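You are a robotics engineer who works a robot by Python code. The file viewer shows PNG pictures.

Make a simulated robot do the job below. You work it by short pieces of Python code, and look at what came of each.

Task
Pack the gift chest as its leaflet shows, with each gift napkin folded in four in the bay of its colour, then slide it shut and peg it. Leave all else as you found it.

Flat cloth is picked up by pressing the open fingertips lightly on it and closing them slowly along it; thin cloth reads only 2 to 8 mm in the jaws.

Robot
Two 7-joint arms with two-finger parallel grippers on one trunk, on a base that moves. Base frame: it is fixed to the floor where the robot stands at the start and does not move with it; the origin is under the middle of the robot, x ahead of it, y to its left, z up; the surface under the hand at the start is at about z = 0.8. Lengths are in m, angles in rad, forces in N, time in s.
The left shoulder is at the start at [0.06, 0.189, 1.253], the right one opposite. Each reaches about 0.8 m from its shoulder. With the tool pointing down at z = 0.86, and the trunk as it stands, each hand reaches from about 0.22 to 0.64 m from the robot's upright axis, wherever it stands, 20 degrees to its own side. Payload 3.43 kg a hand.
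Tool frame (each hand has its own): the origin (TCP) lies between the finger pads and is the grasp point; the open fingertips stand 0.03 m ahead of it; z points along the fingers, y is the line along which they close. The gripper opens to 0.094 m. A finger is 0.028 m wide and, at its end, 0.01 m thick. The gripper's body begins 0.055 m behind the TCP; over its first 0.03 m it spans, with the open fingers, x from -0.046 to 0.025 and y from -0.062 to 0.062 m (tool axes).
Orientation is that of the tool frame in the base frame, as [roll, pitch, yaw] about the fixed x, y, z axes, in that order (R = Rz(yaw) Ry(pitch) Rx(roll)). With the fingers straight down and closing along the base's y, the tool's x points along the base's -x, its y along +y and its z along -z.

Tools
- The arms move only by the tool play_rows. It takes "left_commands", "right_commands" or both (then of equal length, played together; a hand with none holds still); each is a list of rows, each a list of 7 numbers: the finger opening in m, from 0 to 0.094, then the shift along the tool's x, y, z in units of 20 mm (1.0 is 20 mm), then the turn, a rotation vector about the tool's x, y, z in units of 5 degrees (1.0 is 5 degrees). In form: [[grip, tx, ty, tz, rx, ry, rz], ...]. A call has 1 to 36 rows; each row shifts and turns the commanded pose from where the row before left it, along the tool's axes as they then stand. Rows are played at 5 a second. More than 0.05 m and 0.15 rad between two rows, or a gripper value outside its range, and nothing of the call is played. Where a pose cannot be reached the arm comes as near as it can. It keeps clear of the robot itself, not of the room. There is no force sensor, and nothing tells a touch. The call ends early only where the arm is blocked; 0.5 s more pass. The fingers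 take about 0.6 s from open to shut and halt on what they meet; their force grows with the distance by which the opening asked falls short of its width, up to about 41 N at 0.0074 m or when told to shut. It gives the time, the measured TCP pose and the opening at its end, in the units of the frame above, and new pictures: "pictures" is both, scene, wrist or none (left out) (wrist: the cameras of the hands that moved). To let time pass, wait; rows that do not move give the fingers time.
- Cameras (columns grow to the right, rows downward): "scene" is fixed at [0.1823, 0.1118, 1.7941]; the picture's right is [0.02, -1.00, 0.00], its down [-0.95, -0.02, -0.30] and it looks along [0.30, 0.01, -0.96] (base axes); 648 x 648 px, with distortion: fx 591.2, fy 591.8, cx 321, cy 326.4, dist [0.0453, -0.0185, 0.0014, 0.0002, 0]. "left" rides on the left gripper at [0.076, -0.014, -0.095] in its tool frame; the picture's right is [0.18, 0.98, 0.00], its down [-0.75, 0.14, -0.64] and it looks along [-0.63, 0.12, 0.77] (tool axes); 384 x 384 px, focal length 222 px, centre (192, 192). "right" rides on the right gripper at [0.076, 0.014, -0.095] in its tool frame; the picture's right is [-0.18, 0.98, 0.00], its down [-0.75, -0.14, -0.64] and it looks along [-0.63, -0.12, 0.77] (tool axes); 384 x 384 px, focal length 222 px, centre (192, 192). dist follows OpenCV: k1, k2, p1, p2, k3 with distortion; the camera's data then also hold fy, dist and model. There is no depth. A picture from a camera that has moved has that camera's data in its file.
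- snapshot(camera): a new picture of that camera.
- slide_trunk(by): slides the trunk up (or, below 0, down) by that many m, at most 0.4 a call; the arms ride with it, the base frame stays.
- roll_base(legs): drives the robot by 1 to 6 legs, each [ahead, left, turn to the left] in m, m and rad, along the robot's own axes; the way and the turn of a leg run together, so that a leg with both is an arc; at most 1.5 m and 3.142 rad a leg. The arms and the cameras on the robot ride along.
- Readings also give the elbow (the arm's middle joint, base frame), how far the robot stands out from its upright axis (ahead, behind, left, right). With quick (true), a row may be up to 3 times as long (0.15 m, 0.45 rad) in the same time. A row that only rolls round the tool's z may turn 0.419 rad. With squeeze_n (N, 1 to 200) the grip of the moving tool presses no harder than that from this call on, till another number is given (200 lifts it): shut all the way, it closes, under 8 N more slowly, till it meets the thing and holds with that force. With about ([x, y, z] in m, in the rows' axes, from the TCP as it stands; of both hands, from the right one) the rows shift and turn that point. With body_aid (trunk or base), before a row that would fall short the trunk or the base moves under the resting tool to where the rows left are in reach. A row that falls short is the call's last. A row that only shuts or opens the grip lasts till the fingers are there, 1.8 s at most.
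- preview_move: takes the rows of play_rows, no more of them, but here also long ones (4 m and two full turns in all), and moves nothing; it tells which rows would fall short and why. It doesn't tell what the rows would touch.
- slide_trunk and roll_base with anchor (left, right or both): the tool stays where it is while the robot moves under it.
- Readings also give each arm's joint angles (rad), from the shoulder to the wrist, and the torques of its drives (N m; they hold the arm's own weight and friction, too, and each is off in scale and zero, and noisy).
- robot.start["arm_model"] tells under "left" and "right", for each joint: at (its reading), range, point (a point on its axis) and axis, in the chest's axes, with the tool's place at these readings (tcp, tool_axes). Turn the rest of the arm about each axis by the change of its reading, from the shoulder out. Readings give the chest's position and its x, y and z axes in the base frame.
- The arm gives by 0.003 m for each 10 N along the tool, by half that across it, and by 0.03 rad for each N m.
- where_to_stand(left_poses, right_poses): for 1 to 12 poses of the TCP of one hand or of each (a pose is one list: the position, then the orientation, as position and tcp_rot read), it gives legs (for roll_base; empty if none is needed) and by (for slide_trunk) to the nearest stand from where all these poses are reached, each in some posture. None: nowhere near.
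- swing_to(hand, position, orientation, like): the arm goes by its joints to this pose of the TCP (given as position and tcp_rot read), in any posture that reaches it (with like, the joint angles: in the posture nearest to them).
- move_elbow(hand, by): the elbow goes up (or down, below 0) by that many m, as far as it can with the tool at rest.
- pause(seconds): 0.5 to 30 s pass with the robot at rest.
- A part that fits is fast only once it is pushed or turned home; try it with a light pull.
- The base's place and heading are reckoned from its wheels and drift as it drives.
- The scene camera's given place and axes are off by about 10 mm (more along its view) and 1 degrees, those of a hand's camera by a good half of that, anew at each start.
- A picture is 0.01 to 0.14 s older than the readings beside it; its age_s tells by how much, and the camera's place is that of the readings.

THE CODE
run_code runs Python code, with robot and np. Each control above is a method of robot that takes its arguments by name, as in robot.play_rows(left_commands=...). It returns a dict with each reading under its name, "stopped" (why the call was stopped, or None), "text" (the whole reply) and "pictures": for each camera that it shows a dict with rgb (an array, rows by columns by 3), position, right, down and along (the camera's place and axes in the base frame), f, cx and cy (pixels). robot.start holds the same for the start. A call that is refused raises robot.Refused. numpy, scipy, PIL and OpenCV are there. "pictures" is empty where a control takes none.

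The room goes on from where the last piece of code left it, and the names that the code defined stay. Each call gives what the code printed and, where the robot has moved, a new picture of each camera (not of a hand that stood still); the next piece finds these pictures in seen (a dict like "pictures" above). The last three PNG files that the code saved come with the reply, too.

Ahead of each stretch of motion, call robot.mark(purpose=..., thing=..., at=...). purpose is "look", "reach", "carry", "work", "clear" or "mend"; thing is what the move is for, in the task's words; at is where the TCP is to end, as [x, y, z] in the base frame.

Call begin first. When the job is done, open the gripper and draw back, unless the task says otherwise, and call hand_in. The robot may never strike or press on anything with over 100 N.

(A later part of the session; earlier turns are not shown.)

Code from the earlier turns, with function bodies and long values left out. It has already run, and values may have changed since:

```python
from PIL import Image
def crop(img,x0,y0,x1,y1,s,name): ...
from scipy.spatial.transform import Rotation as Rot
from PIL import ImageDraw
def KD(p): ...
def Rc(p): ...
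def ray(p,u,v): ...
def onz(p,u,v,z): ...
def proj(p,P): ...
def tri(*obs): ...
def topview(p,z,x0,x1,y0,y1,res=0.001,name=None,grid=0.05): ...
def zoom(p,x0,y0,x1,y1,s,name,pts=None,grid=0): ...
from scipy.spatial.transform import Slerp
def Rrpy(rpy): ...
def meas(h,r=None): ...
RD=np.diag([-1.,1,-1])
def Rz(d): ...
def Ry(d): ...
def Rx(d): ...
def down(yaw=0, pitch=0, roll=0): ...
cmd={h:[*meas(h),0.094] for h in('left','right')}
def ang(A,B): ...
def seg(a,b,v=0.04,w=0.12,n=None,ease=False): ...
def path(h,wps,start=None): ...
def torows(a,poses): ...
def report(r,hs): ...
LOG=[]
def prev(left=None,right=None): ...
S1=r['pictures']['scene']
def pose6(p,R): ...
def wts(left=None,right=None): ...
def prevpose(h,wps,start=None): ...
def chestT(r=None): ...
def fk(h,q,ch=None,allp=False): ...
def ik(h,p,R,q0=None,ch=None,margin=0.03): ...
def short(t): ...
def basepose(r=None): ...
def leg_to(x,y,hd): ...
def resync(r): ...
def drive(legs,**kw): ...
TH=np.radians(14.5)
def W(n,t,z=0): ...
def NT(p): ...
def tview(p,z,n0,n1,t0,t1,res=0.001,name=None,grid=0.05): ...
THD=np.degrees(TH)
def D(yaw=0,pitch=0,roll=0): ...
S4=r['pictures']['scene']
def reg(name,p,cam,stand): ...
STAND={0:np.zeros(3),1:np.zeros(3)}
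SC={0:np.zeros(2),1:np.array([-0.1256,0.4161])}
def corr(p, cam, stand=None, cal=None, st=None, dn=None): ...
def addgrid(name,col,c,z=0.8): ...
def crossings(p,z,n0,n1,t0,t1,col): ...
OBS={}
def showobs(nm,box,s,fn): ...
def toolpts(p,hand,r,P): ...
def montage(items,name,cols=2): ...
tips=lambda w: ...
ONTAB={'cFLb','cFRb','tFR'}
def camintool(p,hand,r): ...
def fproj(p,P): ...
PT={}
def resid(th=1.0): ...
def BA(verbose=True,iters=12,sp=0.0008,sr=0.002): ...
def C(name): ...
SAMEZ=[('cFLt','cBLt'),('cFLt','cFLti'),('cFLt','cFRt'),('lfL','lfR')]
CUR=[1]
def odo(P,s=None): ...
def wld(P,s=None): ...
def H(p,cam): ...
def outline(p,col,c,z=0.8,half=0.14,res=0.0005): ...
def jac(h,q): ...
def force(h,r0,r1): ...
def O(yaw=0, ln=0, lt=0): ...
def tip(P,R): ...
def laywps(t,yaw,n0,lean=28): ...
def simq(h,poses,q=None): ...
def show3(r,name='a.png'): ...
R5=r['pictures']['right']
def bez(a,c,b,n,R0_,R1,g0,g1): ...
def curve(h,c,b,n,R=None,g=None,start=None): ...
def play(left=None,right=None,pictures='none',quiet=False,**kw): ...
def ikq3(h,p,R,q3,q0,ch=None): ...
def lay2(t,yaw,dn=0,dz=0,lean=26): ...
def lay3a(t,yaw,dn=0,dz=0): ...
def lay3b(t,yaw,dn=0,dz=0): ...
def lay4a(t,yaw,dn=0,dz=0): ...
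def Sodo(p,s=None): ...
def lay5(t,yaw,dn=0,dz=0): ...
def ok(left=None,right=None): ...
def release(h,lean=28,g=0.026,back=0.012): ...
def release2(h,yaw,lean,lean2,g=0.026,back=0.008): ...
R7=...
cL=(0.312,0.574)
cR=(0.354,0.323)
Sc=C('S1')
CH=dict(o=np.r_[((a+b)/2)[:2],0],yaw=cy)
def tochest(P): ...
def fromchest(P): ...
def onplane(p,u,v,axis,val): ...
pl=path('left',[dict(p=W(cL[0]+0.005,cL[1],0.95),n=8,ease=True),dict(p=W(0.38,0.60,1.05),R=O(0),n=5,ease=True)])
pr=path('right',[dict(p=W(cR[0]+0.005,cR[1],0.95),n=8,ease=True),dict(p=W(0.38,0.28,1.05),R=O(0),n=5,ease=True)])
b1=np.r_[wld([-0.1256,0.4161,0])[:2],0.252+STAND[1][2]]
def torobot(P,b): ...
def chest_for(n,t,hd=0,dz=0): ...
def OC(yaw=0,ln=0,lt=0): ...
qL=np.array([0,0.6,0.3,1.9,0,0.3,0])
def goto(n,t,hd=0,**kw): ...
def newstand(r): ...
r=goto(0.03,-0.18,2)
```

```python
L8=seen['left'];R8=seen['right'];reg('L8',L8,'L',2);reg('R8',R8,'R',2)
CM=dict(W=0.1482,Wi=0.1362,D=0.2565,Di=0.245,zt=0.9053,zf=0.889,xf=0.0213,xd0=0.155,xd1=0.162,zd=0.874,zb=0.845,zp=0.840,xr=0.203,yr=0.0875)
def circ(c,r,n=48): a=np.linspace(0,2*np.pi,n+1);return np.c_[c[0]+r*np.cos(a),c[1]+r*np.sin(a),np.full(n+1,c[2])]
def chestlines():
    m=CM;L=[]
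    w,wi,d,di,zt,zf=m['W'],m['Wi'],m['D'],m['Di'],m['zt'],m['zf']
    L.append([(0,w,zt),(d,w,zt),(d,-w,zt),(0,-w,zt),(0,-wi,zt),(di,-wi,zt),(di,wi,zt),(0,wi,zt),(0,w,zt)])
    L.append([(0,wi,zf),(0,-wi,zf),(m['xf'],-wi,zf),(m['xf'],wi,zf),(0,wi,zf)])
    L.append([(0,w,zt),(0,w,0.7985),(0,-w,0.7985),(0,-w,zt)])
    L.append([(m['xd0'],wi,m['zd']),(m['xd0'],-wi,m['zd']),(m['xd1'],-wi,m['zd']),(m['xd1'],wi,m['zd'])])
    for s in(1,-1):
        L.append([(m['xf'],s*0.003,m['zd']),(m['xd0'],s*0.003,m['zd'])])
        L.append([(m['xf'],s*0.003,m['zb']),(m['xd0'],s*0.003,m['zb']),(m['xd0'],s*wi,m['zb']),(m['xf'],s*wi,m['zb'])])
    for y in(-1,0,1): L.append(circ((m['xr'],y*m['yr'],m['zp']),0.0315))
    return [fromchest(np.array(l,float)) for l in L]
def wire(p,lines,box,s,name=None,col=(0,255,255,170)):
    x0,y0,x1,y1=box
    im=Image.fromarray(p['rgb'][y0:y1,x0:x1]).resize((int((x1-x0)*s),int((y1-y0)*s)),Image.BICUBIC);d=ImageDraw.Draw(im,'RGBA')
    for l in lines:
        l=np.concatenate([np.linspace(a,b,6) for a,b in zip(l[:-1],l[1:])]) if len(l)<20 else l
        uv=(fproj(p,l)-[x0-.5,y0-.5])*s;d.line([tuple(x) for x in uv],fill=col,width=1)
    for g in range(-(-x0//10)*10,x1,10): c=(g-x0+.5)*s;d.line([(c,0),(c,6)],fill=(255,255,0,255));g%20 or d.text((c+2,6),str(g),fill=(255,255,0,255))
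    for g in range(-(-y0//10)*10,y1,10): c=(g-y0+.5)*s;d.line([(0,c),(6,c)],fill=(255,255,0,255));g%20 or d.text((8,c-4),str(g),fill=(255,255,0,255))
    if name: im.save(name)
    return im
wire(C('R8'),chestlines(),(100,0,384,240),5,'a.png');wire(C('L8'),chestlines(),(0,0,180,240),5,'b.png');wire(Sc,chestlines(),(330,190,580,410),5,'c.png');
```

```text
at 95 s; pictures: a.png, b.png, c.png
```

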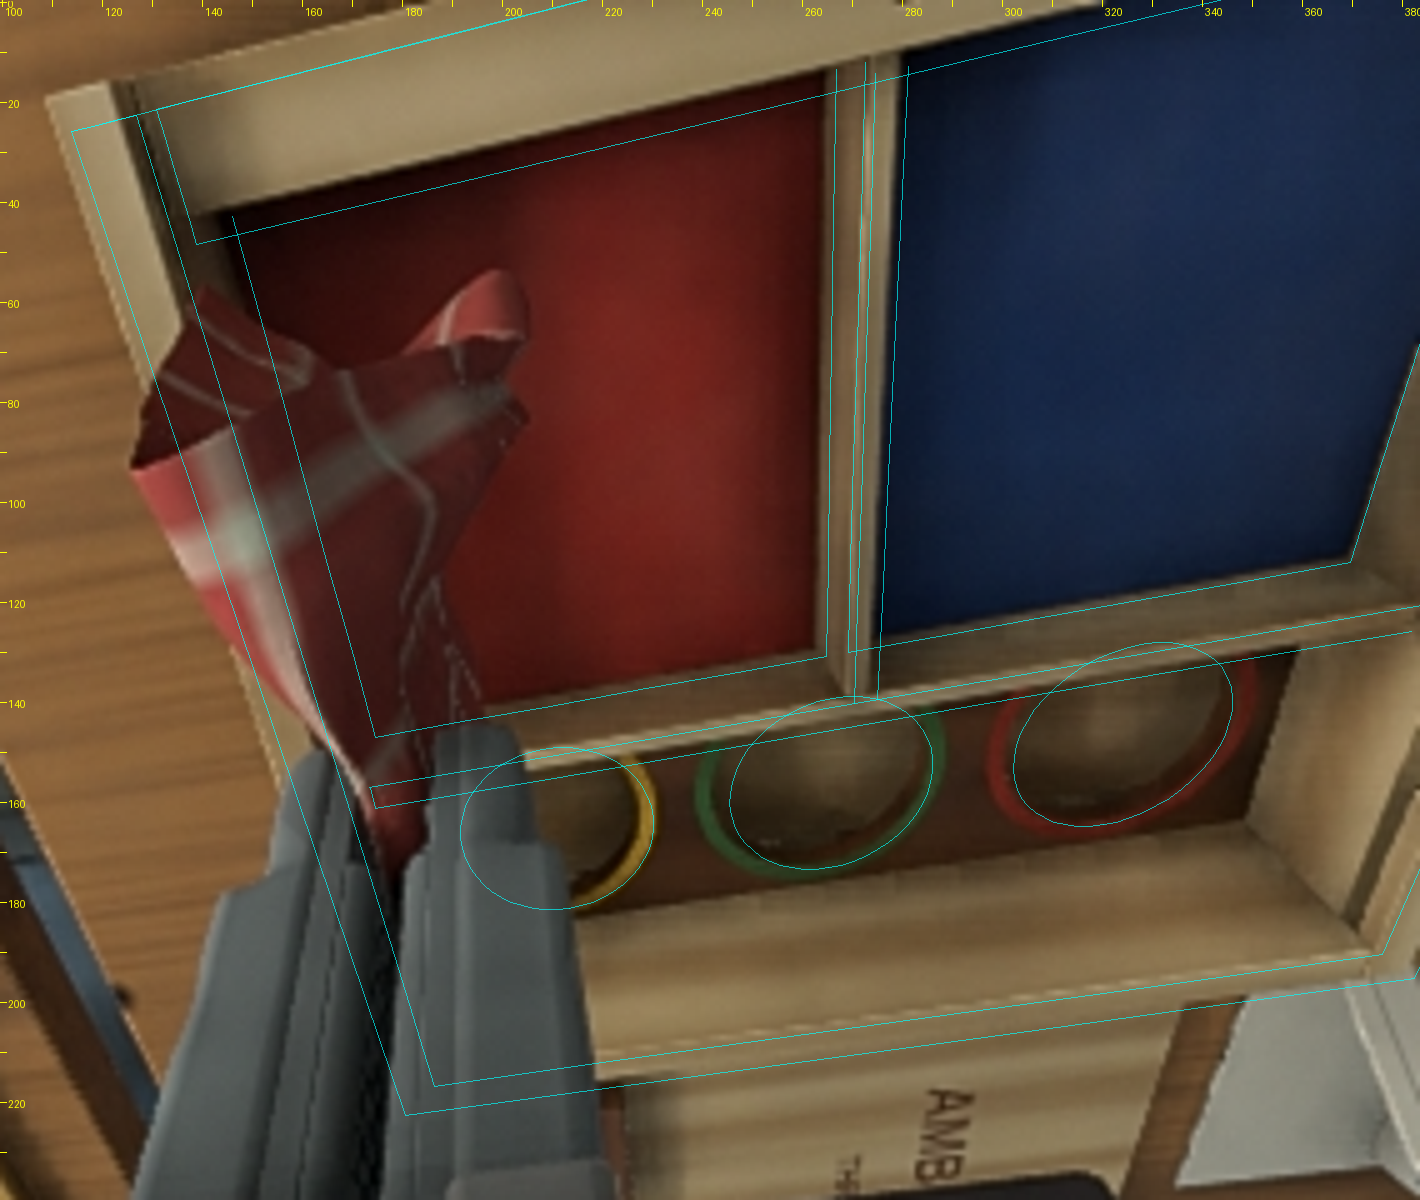

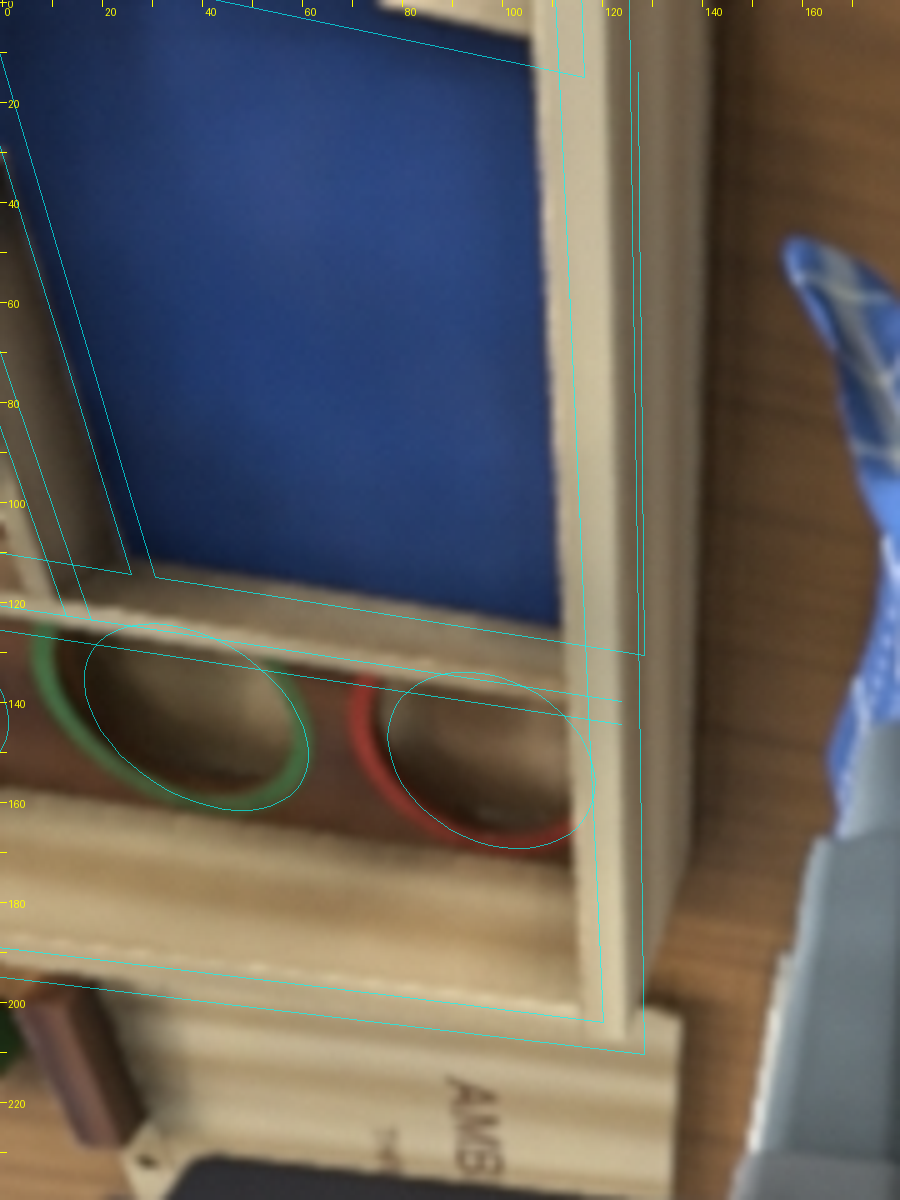

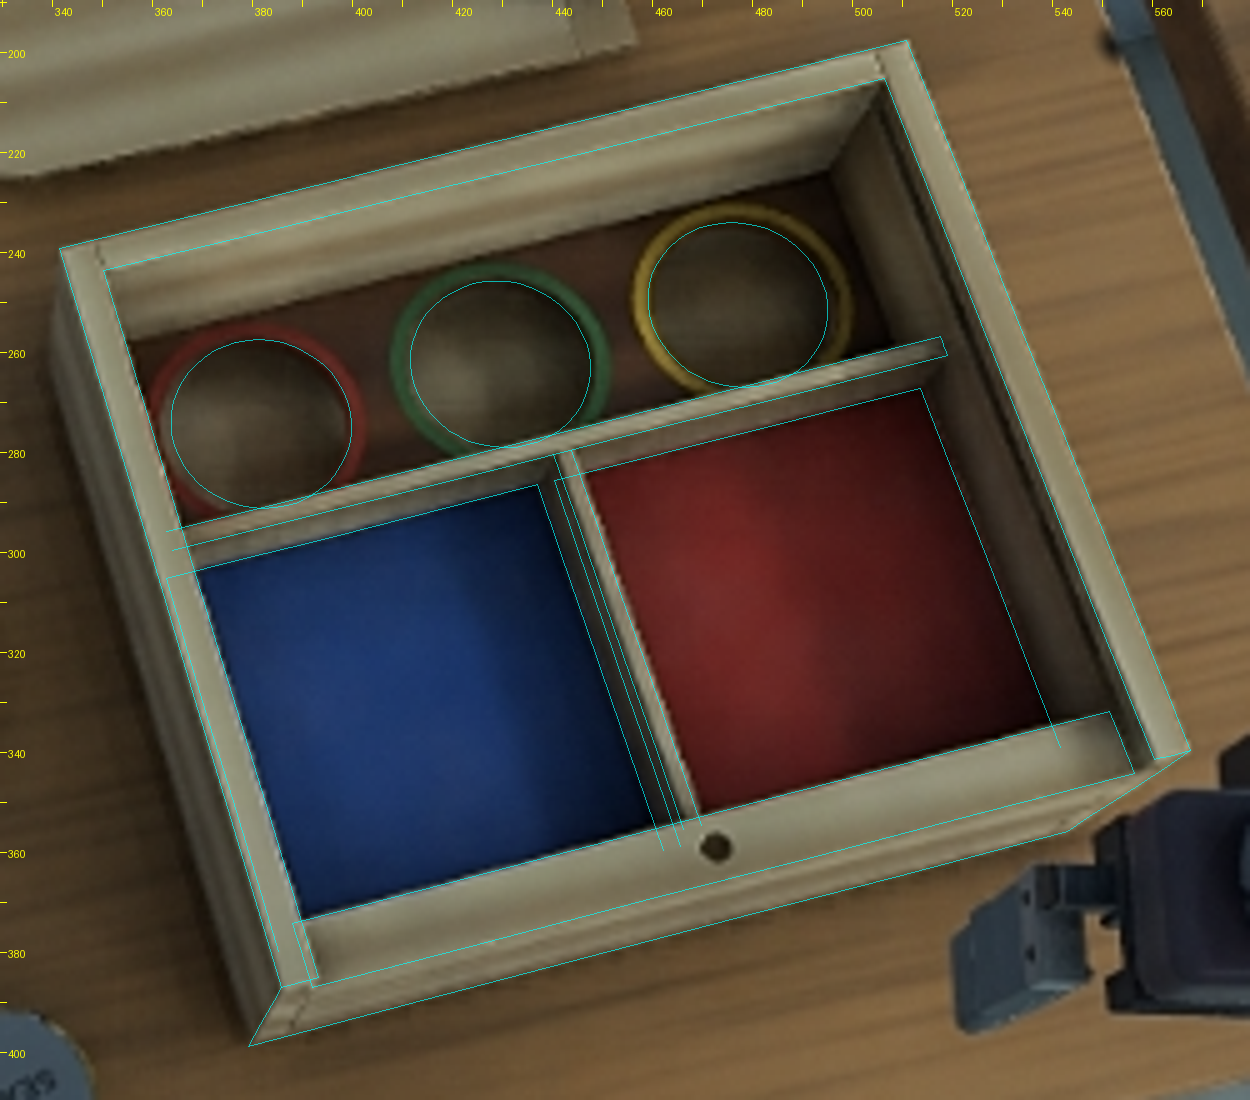

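```python
def blob(p,u,v,r=8,dark=True):
    img=p['rgb'].astype(float).sum(2);u0,v0=int(round(u)),int(round(v));w=img[v0-r:v0+r+1,u0-r:u0+r+1]
    b=np.median(np.r_[w[0],w[-1],w[:,0],w[:,-1]]);m=np.clip((b-w)/(b-w.min())-0.4,0,0.35)
    yy,xx=np.mgrid[-r:r+1,-r:r+1];return np.array([u0+(m*xx).sum()/m.sum(),v0+(m*yy).sum()/m.sum()])
S7=[x for x in LOG if 'scene' in x['pictures']][-1]['pictures']['scene'];reg('S7',S7,'S',0)
reg('R5',R5,'R',1);reg('R7',R7,'R',1)
OBS[('S7','knot')]=blob(S7,164.7,362.8,9);OBS[('L8','knot')]=blob(L8,335,152,10);OBS[('R5','knot')]=blob(R5,87,136,14);OBS[('R7','knot')]=blob(R7,167,206,11)
OBS[('S1','hole')]=blob(S1,472.8,358.8,5)
OBS[('S1','lidhole')]=blob(S1,430,134.5,4)
ONTAB|={'knot'}
def addobs(d):
    for k,x in d.items():
        for im,uv in x.items(): OBS[(im,k)]=np.array(uv,float)
addobs({'cFRt':{'R8':(108.3,19)},'cFRti':{'R8':(121,15.3),'S1':(560.3,341.3)},'cBLt':{'L8':(124.6,207.7)},'cBLi':{'L8':(115.8,201.3),'S1':(350.5,243.7),'L0':(164.5,214.3)},
'bC':{'L8':(26,110.3),'S1':(437.2,286.3)},'lidc':{'L8':(135.9,203.3)},'lidhole':{'L8':(29,231.7)}})
SAMEZ+=[('cFLt','cFRti'),('cFLt','cBLi')]
BA()
def refit_chest():
    a,b,c_=PT['cFLt'],PT['cFRt'],PT['cBLt']
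    u=(c_-a)[:2]/np.linalg.norm((c_-a)[:2]);v=(a-b)[:2]/np.linalg.norm((a-b)[:2]);d=u+np.array([v[1],-v[0]])
    CH['o']=np.r_[((a+b)/2)[:2],0];CH['yaw']=np.arctan2(d[1],d[0]);print(np.degrees(CH['yaw']),NT(CH['o']))
refit_chest()
for k in('cFLt','cFLti','cFRt','cFRti','cBLt','cBLi','cFLb','cFRb','hole','bC','lidc','lidhole'): print(k,tochest(PT[k]))
Sc=C('S1')
wire(C('R8'),chestlines(),(100,0,384,240),5,'a.png');wire(C('L8'),chestlines(),(0,0,180,240),5,'b.png');
```

```text
S deg [-0.597  -0.1001 -0.615 ] mm [  5.4491   9.2566 -13.4455] sd [0.19 0.13 0.1 ] [2.5 3.2 1.6]
L deg [0.3416 0.3215 0.0275] mm [ 2.6811 -1.6603 -3.3226] sd [0.11 0.09 0.08] [0.3 0.5 0.8]
R deg [ 0.2725 -0.1539 -0.209 ] mm [ 6.8839 -1.9778 -3.7208] sd [0.12 0.13 0.1 ] [0.4 0.5 0.8]
stands {0: array([0., 0., 0.]), 1: array([-0.0033, -0.0013,  0.0108]), 2: array([0.0074, 0.0032, 0.018 ])}
ztab,zcloth,finger [0.7983 0.7995 0.0138 0.03   0.0006] sd [0.0014 0.0009 0.0001 0.0005 0.0002]
{'L0': 0.2, 'L1': 0.05, 'L2': 0.04, 'L3': 0.08, 'L4': 0.05, 'L8': 0.12, 'R0': 0.23, 'R2': 0.05, 'R4': 0.1, 'R5': 0.11, 'R7': 0.27, 'R8': 0.08, 'S0': 0.06, 'S1': 0.1, 'S7': 0.21, 'fL': 0.66, 'fR': 0.48}
{'L0': [0.0, 0.8, -1.4, 0.3, -0.1, 0.5], 'L1': [0.8, -1.1, 0.1, -0.3, -0.5, 0.6], 'L2': [-0.0, -0.7, -0.3, -0.2, 0.1, -0.1], 'L3': [-0.5, 0.4, 0.4, 0.4, 0.3, -0.3], 'L4': [0.3, 0.7, -0.2, 0.1, 0.1, -0.3], 'L8': [-0.4, 0.4, -0.4, 0.1, 0.1, 0.3], 'R0': [0.9, -0.6, 0.2, -0.1, -0.1, -0.2], 'R2': [-0.1, -0.1, 0.6, -0.1, -0.0, -0.4], 'R4': [-0.6, 0.3, 0.1, -0.4, 0.1, -0.1], 'R5': [-0.4, -0.4, -0.3, -0.2, 0.3, -0.0], 'R7': [0.9, -0.9, 0.2, -0.5, -0.5, -0.0], 'R8': [0.3, -0.3, -0.1, -0.2, -0.1, -0.2]}
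outliers []
16.84622992270629 [ 0.342  -0.2234  0.    ]
cFLt [-0.0001  0.1482  0.9051]
cFLti [-0.0001  0.1363  0.9052]
cFRt [ 0.0001 -0.1482  0.9051]
cFRti [-0.0001 -0.1365  0.9052]
cBLt [0.2564 0.148  0.9052]
cBLi [0.2449 0.1349 0.9052]
cFLb [0.0006 0.146  0.7984]
cFRb [ 0.0013 -0.1485  0.7986]
hole [0.0098 0.0001 0.8895]
bC [0.1557 0.0017 0.8425]
lidc [0.3302 0.149  0.8165]
lidhole [ 0.4605 -0.088   0.819 ]
at 95 s; pictures: a.png, b.png
```

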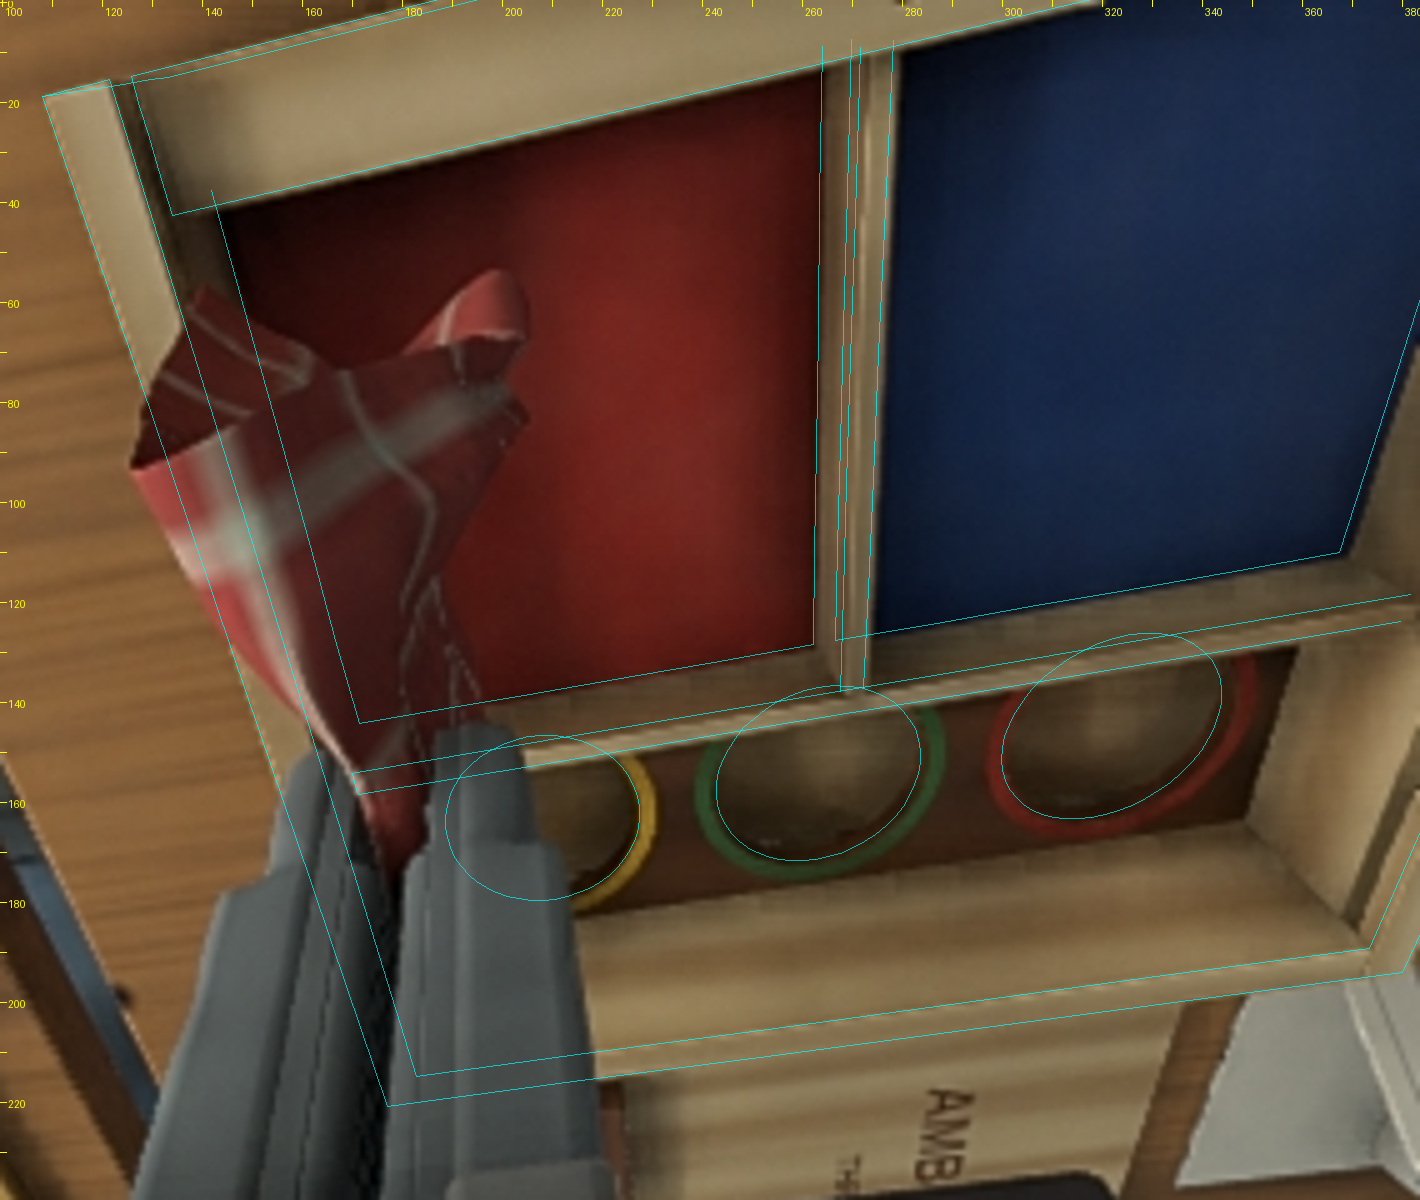

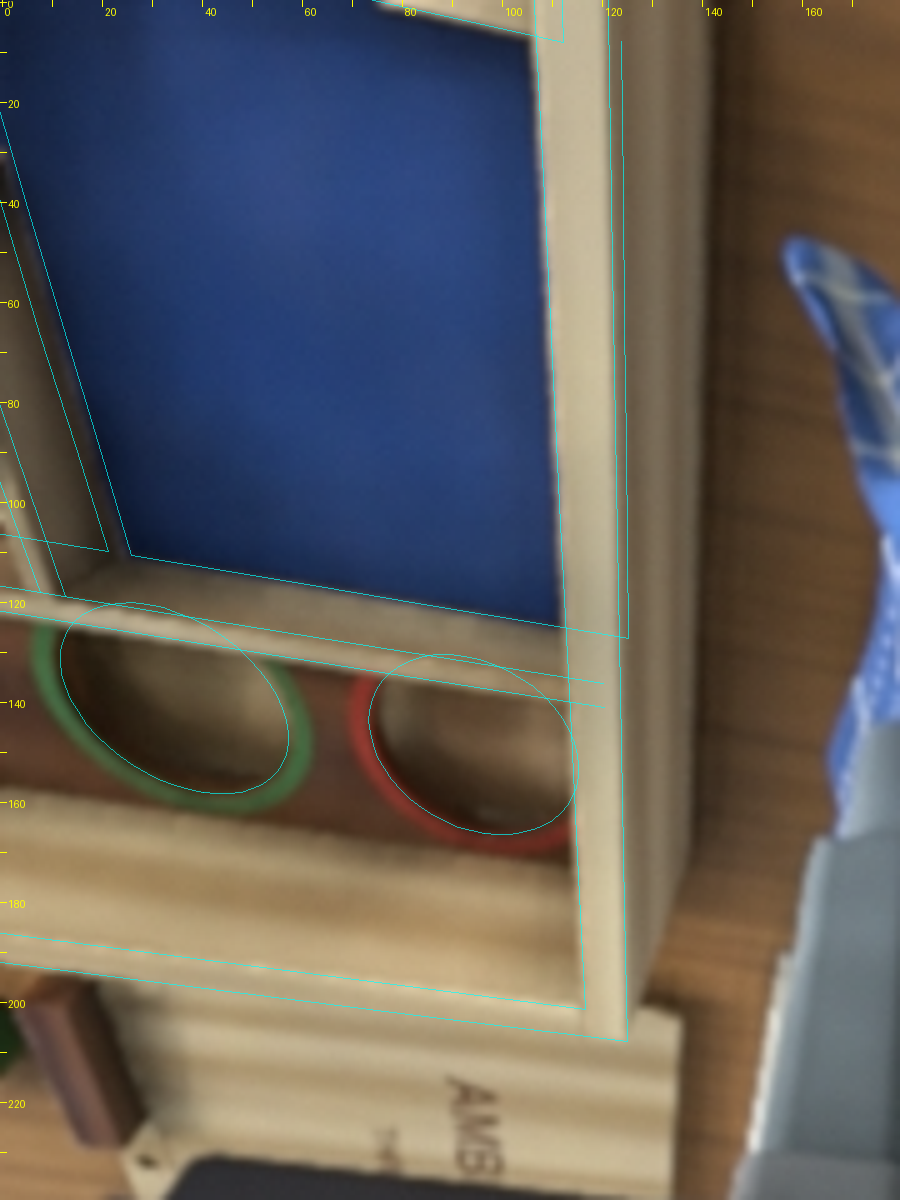

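```python
from scipy.interpolate import PchipInterpolator
def CP(x,y,z): return odo(fromchest([x,y,z]))
def CR(yaw=0,ln=0,lt=0): return Rz(-np.degrees(STAND[CUR[0]][2]))@OC(yaw,ln,lt)
def flow(h,wps,start=None):
    # wps: (position, rotation, grip, rows) passed through without stopping
    a=start or cmd[h];T=[0];P=[a[0]];Rs=[a[1]];G=[a[2]]
    for p,R,g,n in wps:
        T.append(T[-1]+n);P.append(P[-1] if p is None else np.array(p,float));Rs.append(Rs[-1] if R is None else R);G.append(G[-1] if g is None else g)
    t=np.arange(1,T[-1]+1);Pp=PchipInterpolator(T,np.array(P))(t);Rr=Slerp(T,Rot.from_matrix(np.array(Rs)))(t).as_matrix();Gg=np.interp(t,T,G)
    return [[Pp[i],Rr[i],float(Gg[i])] for i in range(len(t))]
def bayw(s,x,y,z,l,n): R=CR(0,0,s*l);return (tip(CP(x,s*y,z),R),R,None,n)
pr=flow('right',[bayw(-1,0.088,0.205,1.005,12,5),bayw(-1,0.088,0.20,0.965,22,3),bayw(-1,0.088,0.136,0.96,27,4),bayw(-1,0.088,0.09,0.944,27,3),bayw(-1,0.088,0.07,0.926,27,2)])
pl=flow('left',[(CP(0.085,0.26,1.05),CR(),None,8)])
if ok(pl,pr):
    robot.mark(purpose='carry',thing='red gift napkin',at=list(bayw(-1,0.088,0.034,0.858,27,1)[0]))
    r=play(left=pl,right=pr,pictures='both')
    montage([(r['pictures']['right'],(40,0,300,260),3,None),(r['pictures']['scene'],(440,230,580,370),5.5,None)],'a.png',cols=2)
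```

```text
Traceback (most recent call last):
  File "code59", line 15, in <module>
    if ok(pl,pr):
       ~~^^^^^^^
  File "code46", line 2, in ok
    def ok(left=None,right=None): return 'every row' in prev(left=left,right=right)['text']
                                                        ~~~~^^^^^^^^^^^^^^^^^^^^^^^
  File "code3", line 66, in prev
    r=robot.preview_move(**a); print(r['text']); return r
Refused: give rows for one hand, or as many for the one as for the other
at 95 s; pictures: none, as the robot has not moved
```

```python
def prev(left=None,right=None):
    P={h:list(x) for h,x in(('left',left),('right',right)) if x};n=max(len(x) for x in P.values())
    for h in P:
        P[h]+=[P[h][-1]]*(n-len(P[h]))
        if n>36: P[h]=[P[h][i] for i in np.round(np.linspace(0,n-1,36)).astype(int)]
    r=robot.preview_move(**{h+'_commands':torows(cmd[h],x) for h,x in P.items()}); print(r['text']); return r
if ok(pl,pr):
    robot.mark(purpose='carry',thing='red gift napkin',at=list(bayw(-1,0.088,0.034,0.858,27,1)[0]))
    r=play(left=pl,right=pr,pictures='both')
    montage([(r['pictures']['right'],(40,0,300,260),3,None),(r['pictures']['scene'],(440,230,580,370),5.5,None)],'a.png',cols=2)
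```

```text
every row is in reach
left p [0.3911 0.1345 1.051 ] rpy [ 3.138 -0.003 -2.869] w 0.0026 err mm [0.  0.6 1. ] deg [ 0.15  0.22 -0.2 ]
   q [0.052, 0.709, -0.216, 2.316, -0.012, 0.333, -0.035] tau [-0.6, -10.71, -6.9, -1.59, 0.0, -0.11, 0.04]
right p [ 0.4819 -0.1707  0.9538] rpy [-2.671 -0.001 -2.866] w 0.0075 err mm [ 1.7 -1.   1.1] deg [ 0.02  0.07 -0.03]
   q [-0.466, 1.045, -0.066, 1.969, -0.834, 0.579, 1.253] tau [-0.61, -11.23, -7.76, -2.35, -0.33, 0.28, -0.02]
t 99.4 stopped None trunk [-0.829, 0.161] base [0.0674, -0.165, 0.272]
at 99 s; pictures: scene, right, left, a.png
```

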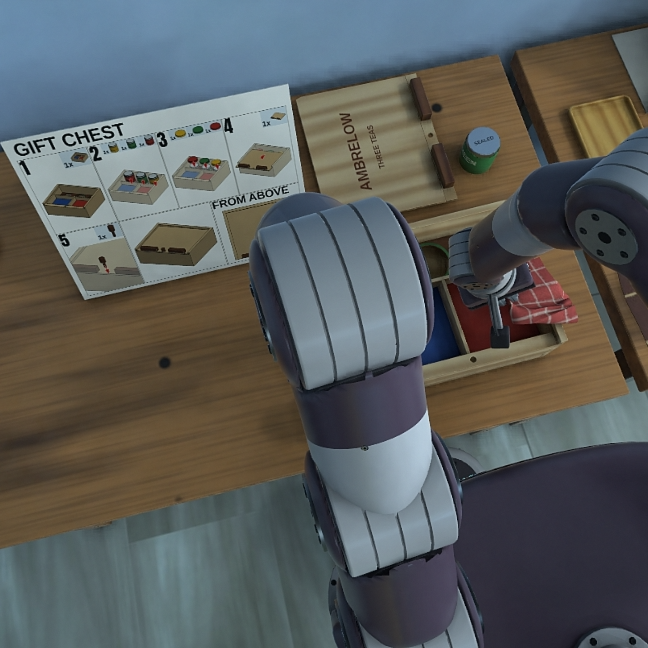

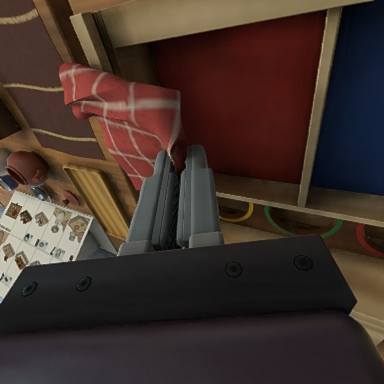

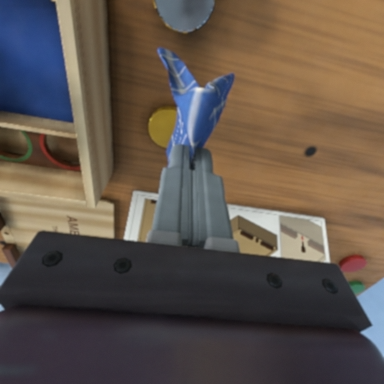

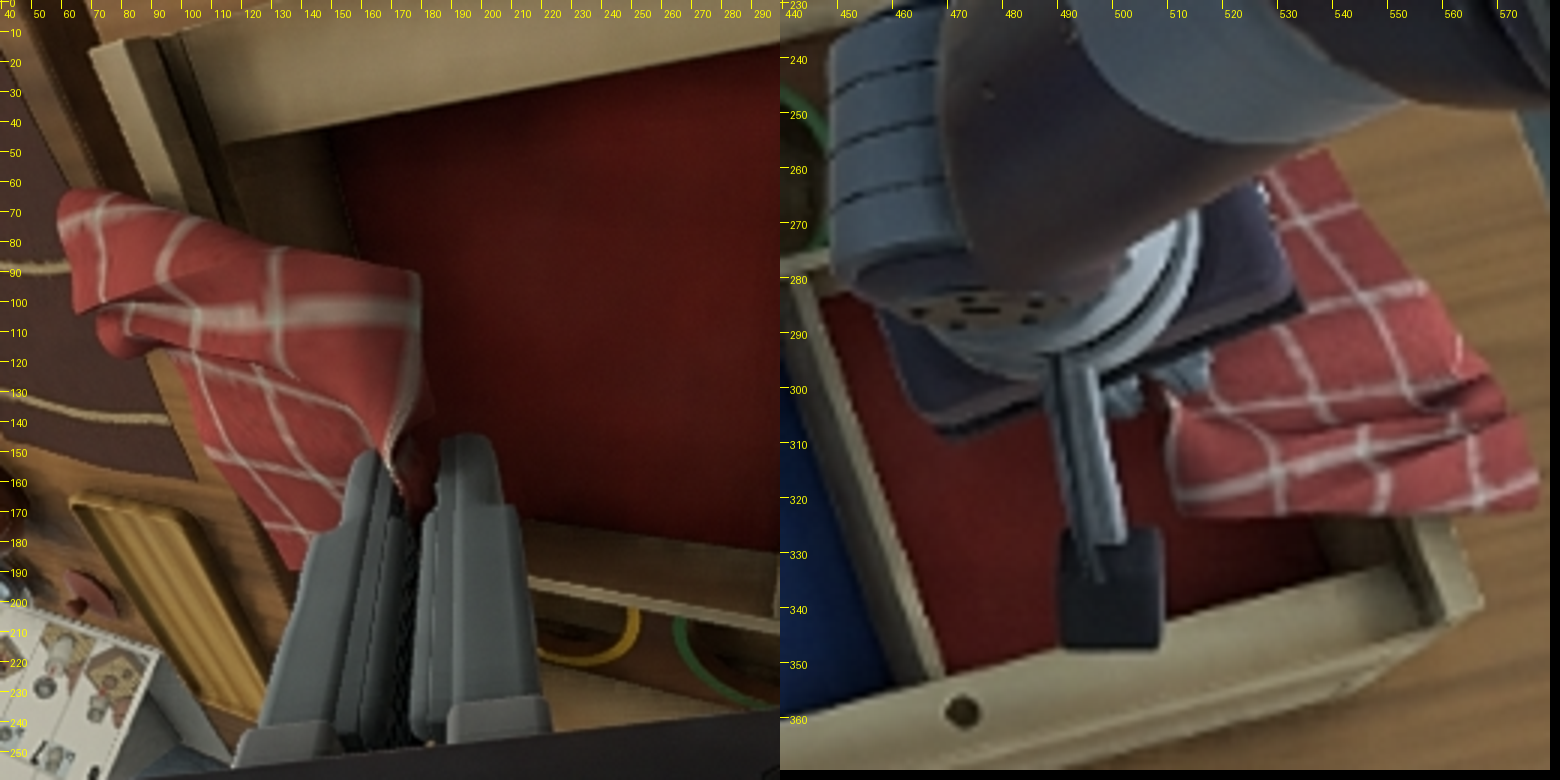

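```python
pr=flow('right',[bayw(-1,0.087,0.042,0.908,27,3),bayw(-1,0.087,0.030,0.885,27,3),bayw(-1,0.087,0.036,0.858,27,4)])
if ok(None,pr):
    r=play(right=pr,pictures='both')
    montage([(r['pictures']['right'],(40,0,300,260),3,None),(r['pictures']['scene'],(440,230,580,370),5.5,None)],'a.png',cols=2)
```

```text
every row is in reach
right p [ 0.4719 -0.1406  0.8852] rpy [-2.675  0.001 -2.866] w 0.0075 err mm [ 1.9 -3.4  0.5] deg [ 0.27  0.02 -0.03]
   q [-0.543, 1.248, -0.037, 1.77, -0.813, 0.565, 1.314] tau [-0.62, -11.63, -8.02, -2.18, -0.26, 0.3, -0.04]
t 102.2 stopped None trunk [-0.829, 0.161] base [0.0674, -0.165, 0.272]
at 102 s; pictures: scene, right, a.png
```

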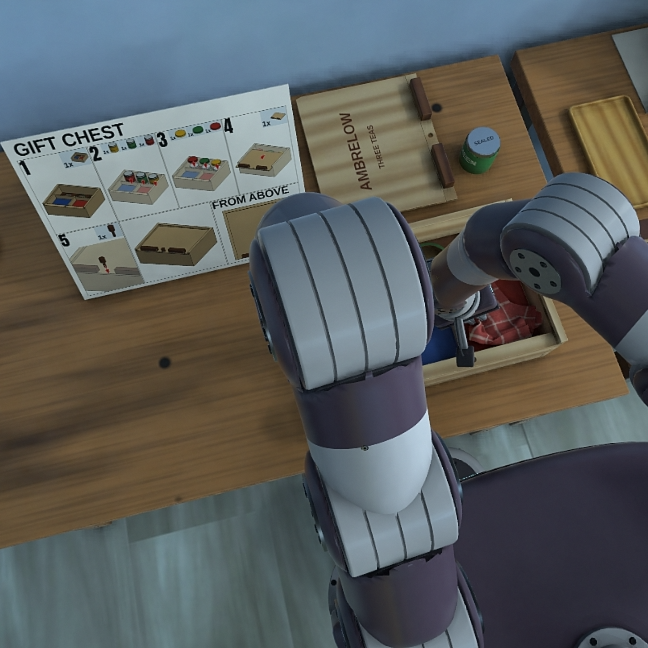

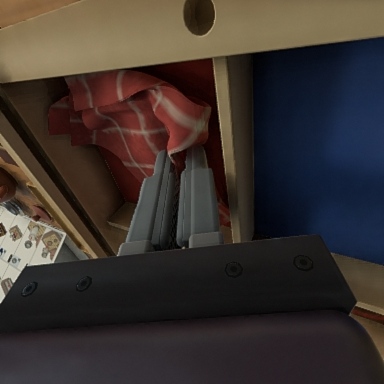

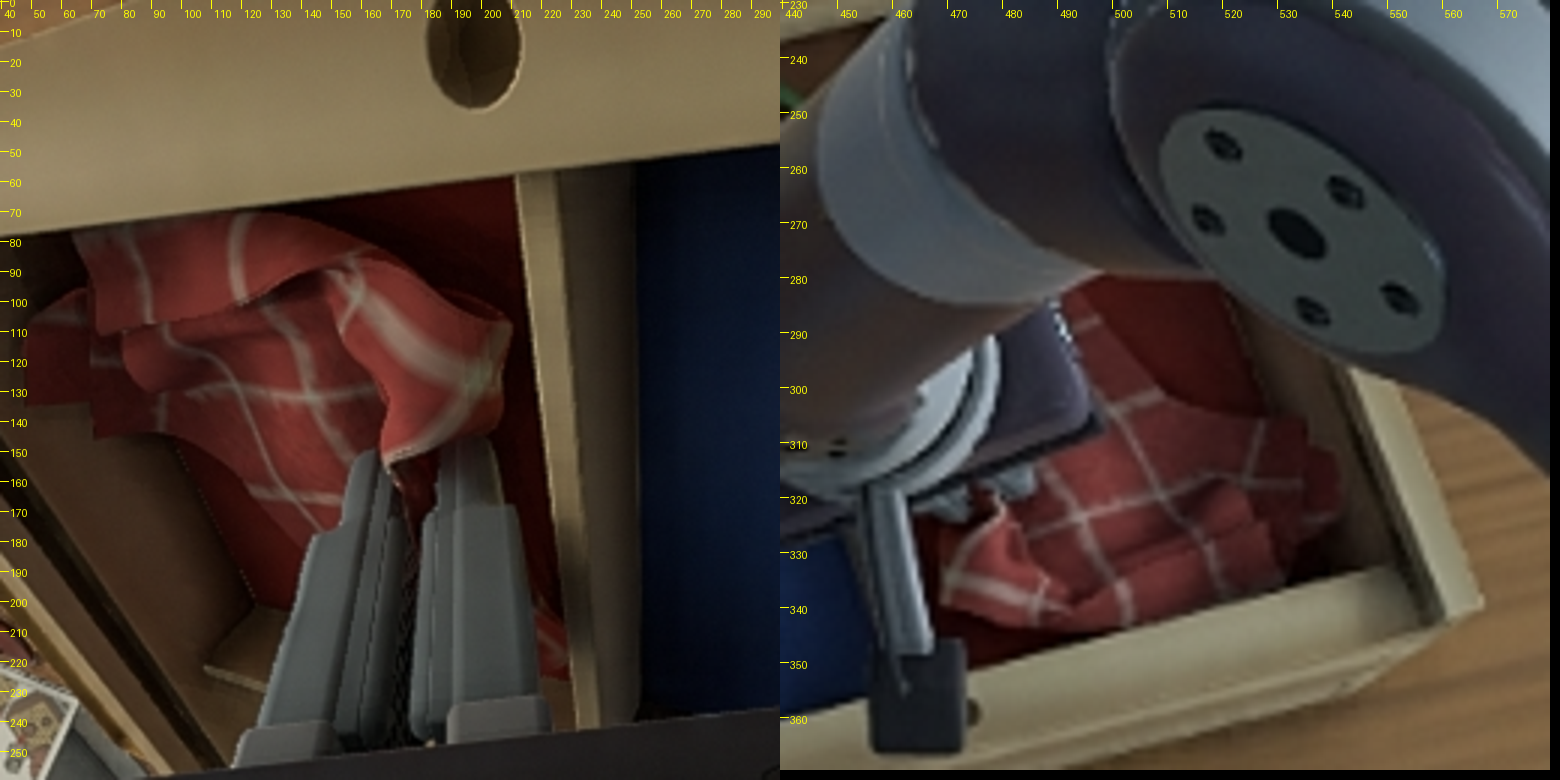

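```python
robot.mark(purpose='mend',thing='red gift napkin',at=list(bayw(-1,0.088,0.2,1.0,15,1)[0]))
pr=flow('right',[bayw(-1,0.087,0.055,0.94,24,4),bayw(-1,0.087,0.11,1.015,18,4),bayw(-1,0.088,0.20,1.01,15,4)])
if ok(None,pr):
    r=play(right=pr,pictures='both')
    montage([(r['pictures']['right'],(60,0,320,260),3,None),(r['pictures']['scene'],(508,210,648,350),5.5,None)],'a.png',cols=2)
```

```text
every row is in reach
right p [ 0.52   -0.2995  1.0418] rpy [-2.877  0.001 -2.869] w 0.0075 err mm [2.8 0.9 2.8] deg [-0.14 -0.1  -0.2 ]
   q [0.012, 0.679, -0.042, 2.197, -0.74, 0.396, 0.682] tau [-1.23, -9.36, -7.47, -3.98, -0.32, 0.18, 0.01]
t 105.4 stopped None trunk [-0.829, 0.161] base [0.0674, -0.165, 0.272]
at 106 s; pictures: scene, right, a.png
```

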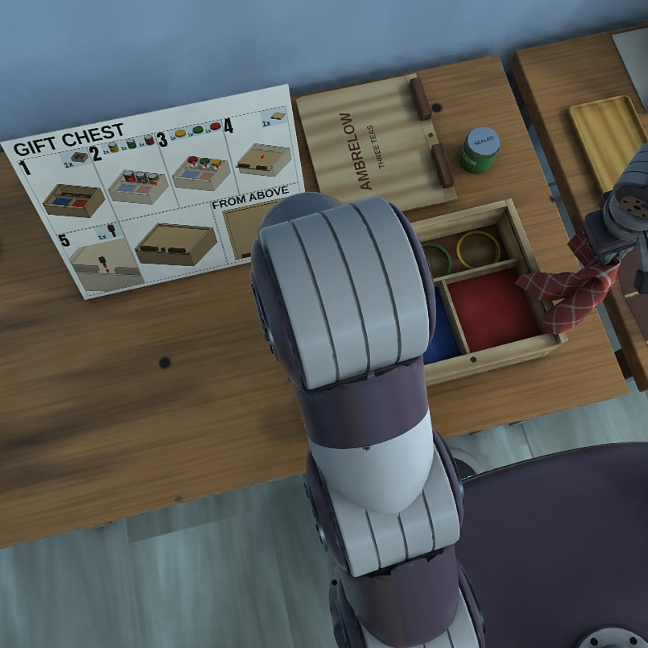

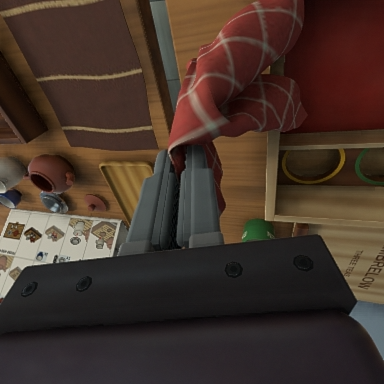

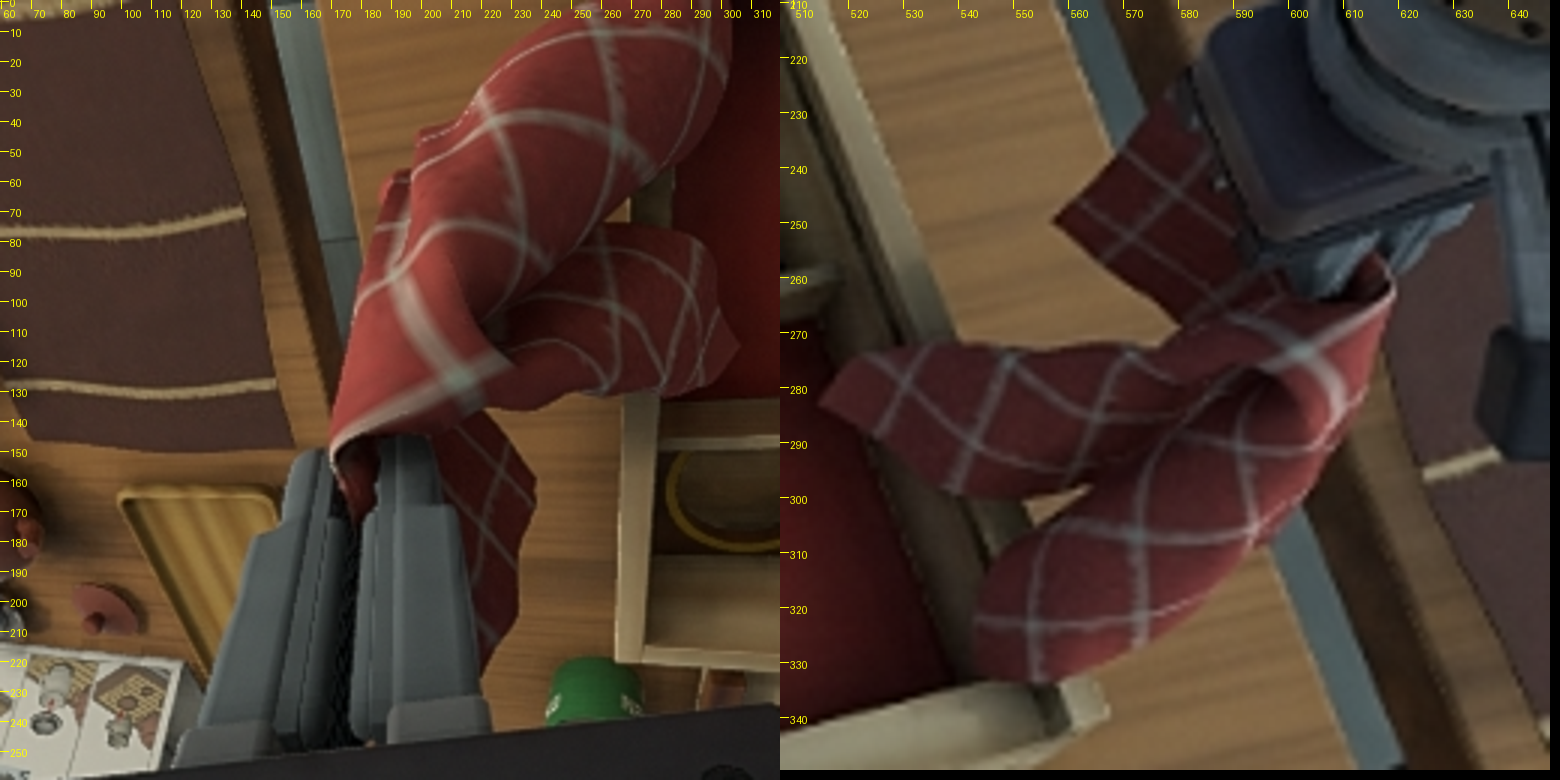

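```python
pr=flow('right',[(tip(CP(0.08,-0.21,1.08),CR()),CR(),None,5),(tip(CP(0.06,-0.28,1.125),CR()),None,None,5)])
pl=flow('left',[(None,None,None,3),bayw(1,0.085,0.215,0.985,15,5),bayw(1,0.085,0.136,0.968,25,4),bayw(1,0.085,0.097,0.944,26,3),bayw(1,0.085,0.082,0.918,26,3)])
if ok(pl,pr):
    robot.mark(purpose='carry',thing='blue gift napkin',at=list(bayw(1,0.085,0.036,0.858,26,1)[0]))
    r=play(left=pl,right=pr,pictures='both')
    montage([(r['pictures']['left'],(90,0,350,260),3,None),(r['pictures']['right'],(60,0,320,260),3,None)],'a.png',cols=2)
```

```text
every row is in reach
left p [ 0.4442 -0.0523  0.9441] rpy [ 2.685 -0.001 -2.866] w 0.0026 err mm [ 1.  -2.3 -0.9] deg [ 0.14  0.1  -0.03]
   q [-0.674, 1.178, -0.164, 1.78, -0.545, 0.723, 1.159] tau [-0.67, -14.24, -8.37, -1.4, -0.12, 0.43, -0.03]
right p [ 0.5153 -0.3955  1.1545] rpy [ 3.139 -0.001 -2.866] w 0.0076 err mm [ 1.1 -3.  -0.5] deg [ 0.13  0.1  -0.03]
   q [0.447, 0.442, -0.19, 2.19, 0.002, 0.702, -0.456] tau [-0.92, -8.49, -7.5, -5.56, -0.17, -0.17, 0.0]
t 111.9 stopped None trunk [-0.829, 0.161] base [0.0674, -0.165, 0.272]
at 112 s; pictures: scene, right, left, a.png
```

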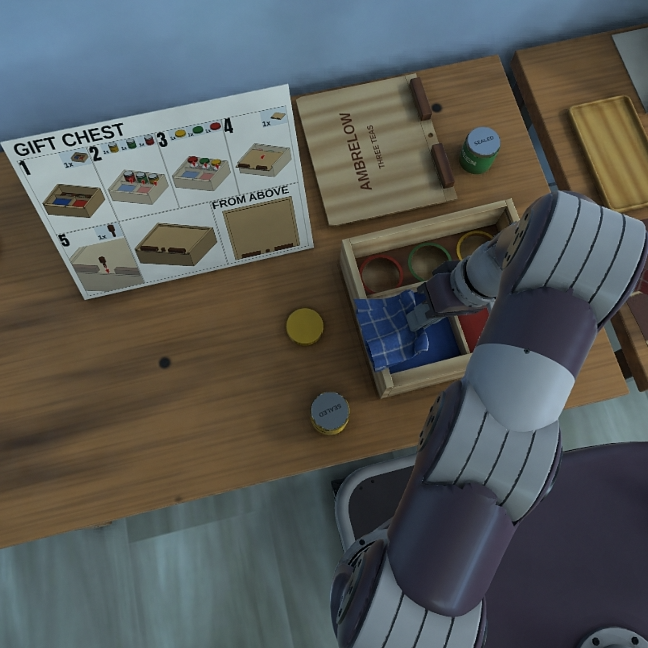

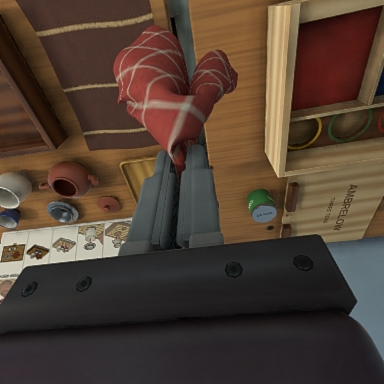

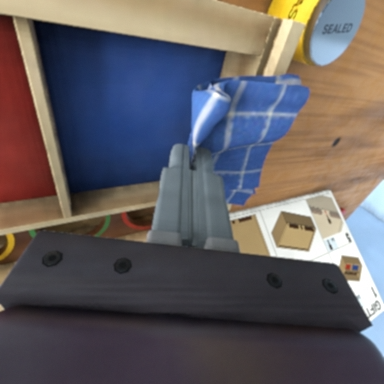

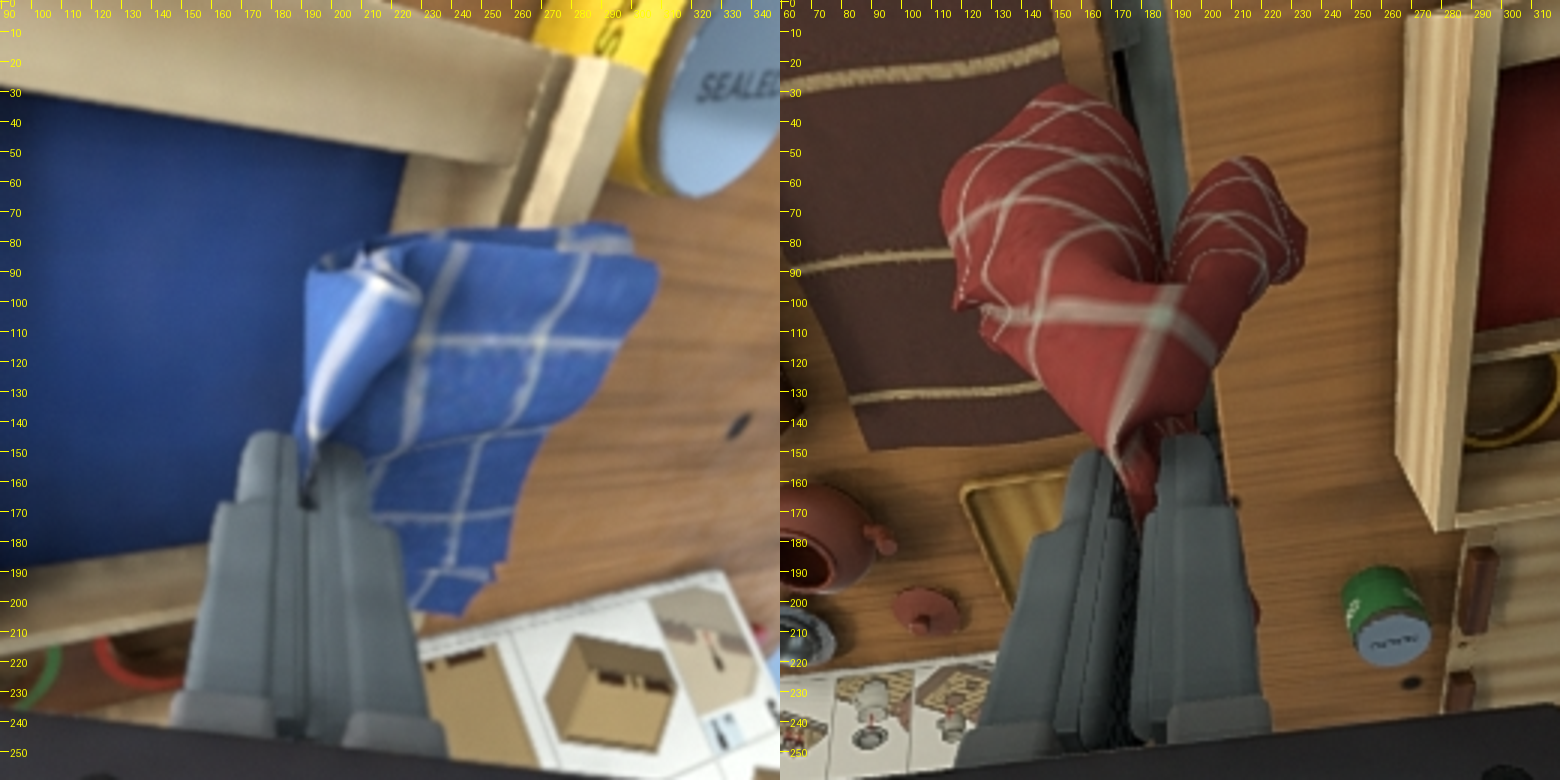

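```python
Sx=corr(r['pictures']['scene'],'S')
zoom(Sx,345,270,455,390,8,'b.png',grid=10)
for uv in[(357,300),(378,372),(412,292),(429,348)]: print(onplane(Sx,*uv,2,0.908))
pl=flow('left',[bayw(1,0.084,0.074,0.885,26,3),bayw(1,0.084,0.066,0.866,26,3),bayw(1,0.084,0.052,0.859,26,2)])
if ok(pl):
    r=play(left=pl,pictures='both')
    montage([(r['pictures']['left'],(90,0,350,260),3,None),(r['pictures']['scene'],(345,270,475,400),6,None)],'a.png',cols=2)
```

```text
[0.1463 0.1526 0.908 ]
[0.0249 0.1534 0.908 ]
[0.1368 0.0634 0.908 ]
[0.0413 0.0656 0.908 ]
every row is in reach
left p [ 0.449  -0.0797  0.8864] rpy [ 2.685 -0.001 -2.866] w 0.0026 err mm [-1.4 -0.6  0.4] deg [ 0.14  0.1  -0.03]
   q [-0.724, 1.361, -0.15, 1.583, -0.513, 0.733, 1.182] tau [-0.16, -15.28, -8.19, -1.18, -0.18, 0.35, -0.04]
t 114.6 stopped None trunk [-0.829, 0.161] base [0.0674, -0.165, 0.272]
at 115 s; pictures: scene, left, b.png, a.png
```

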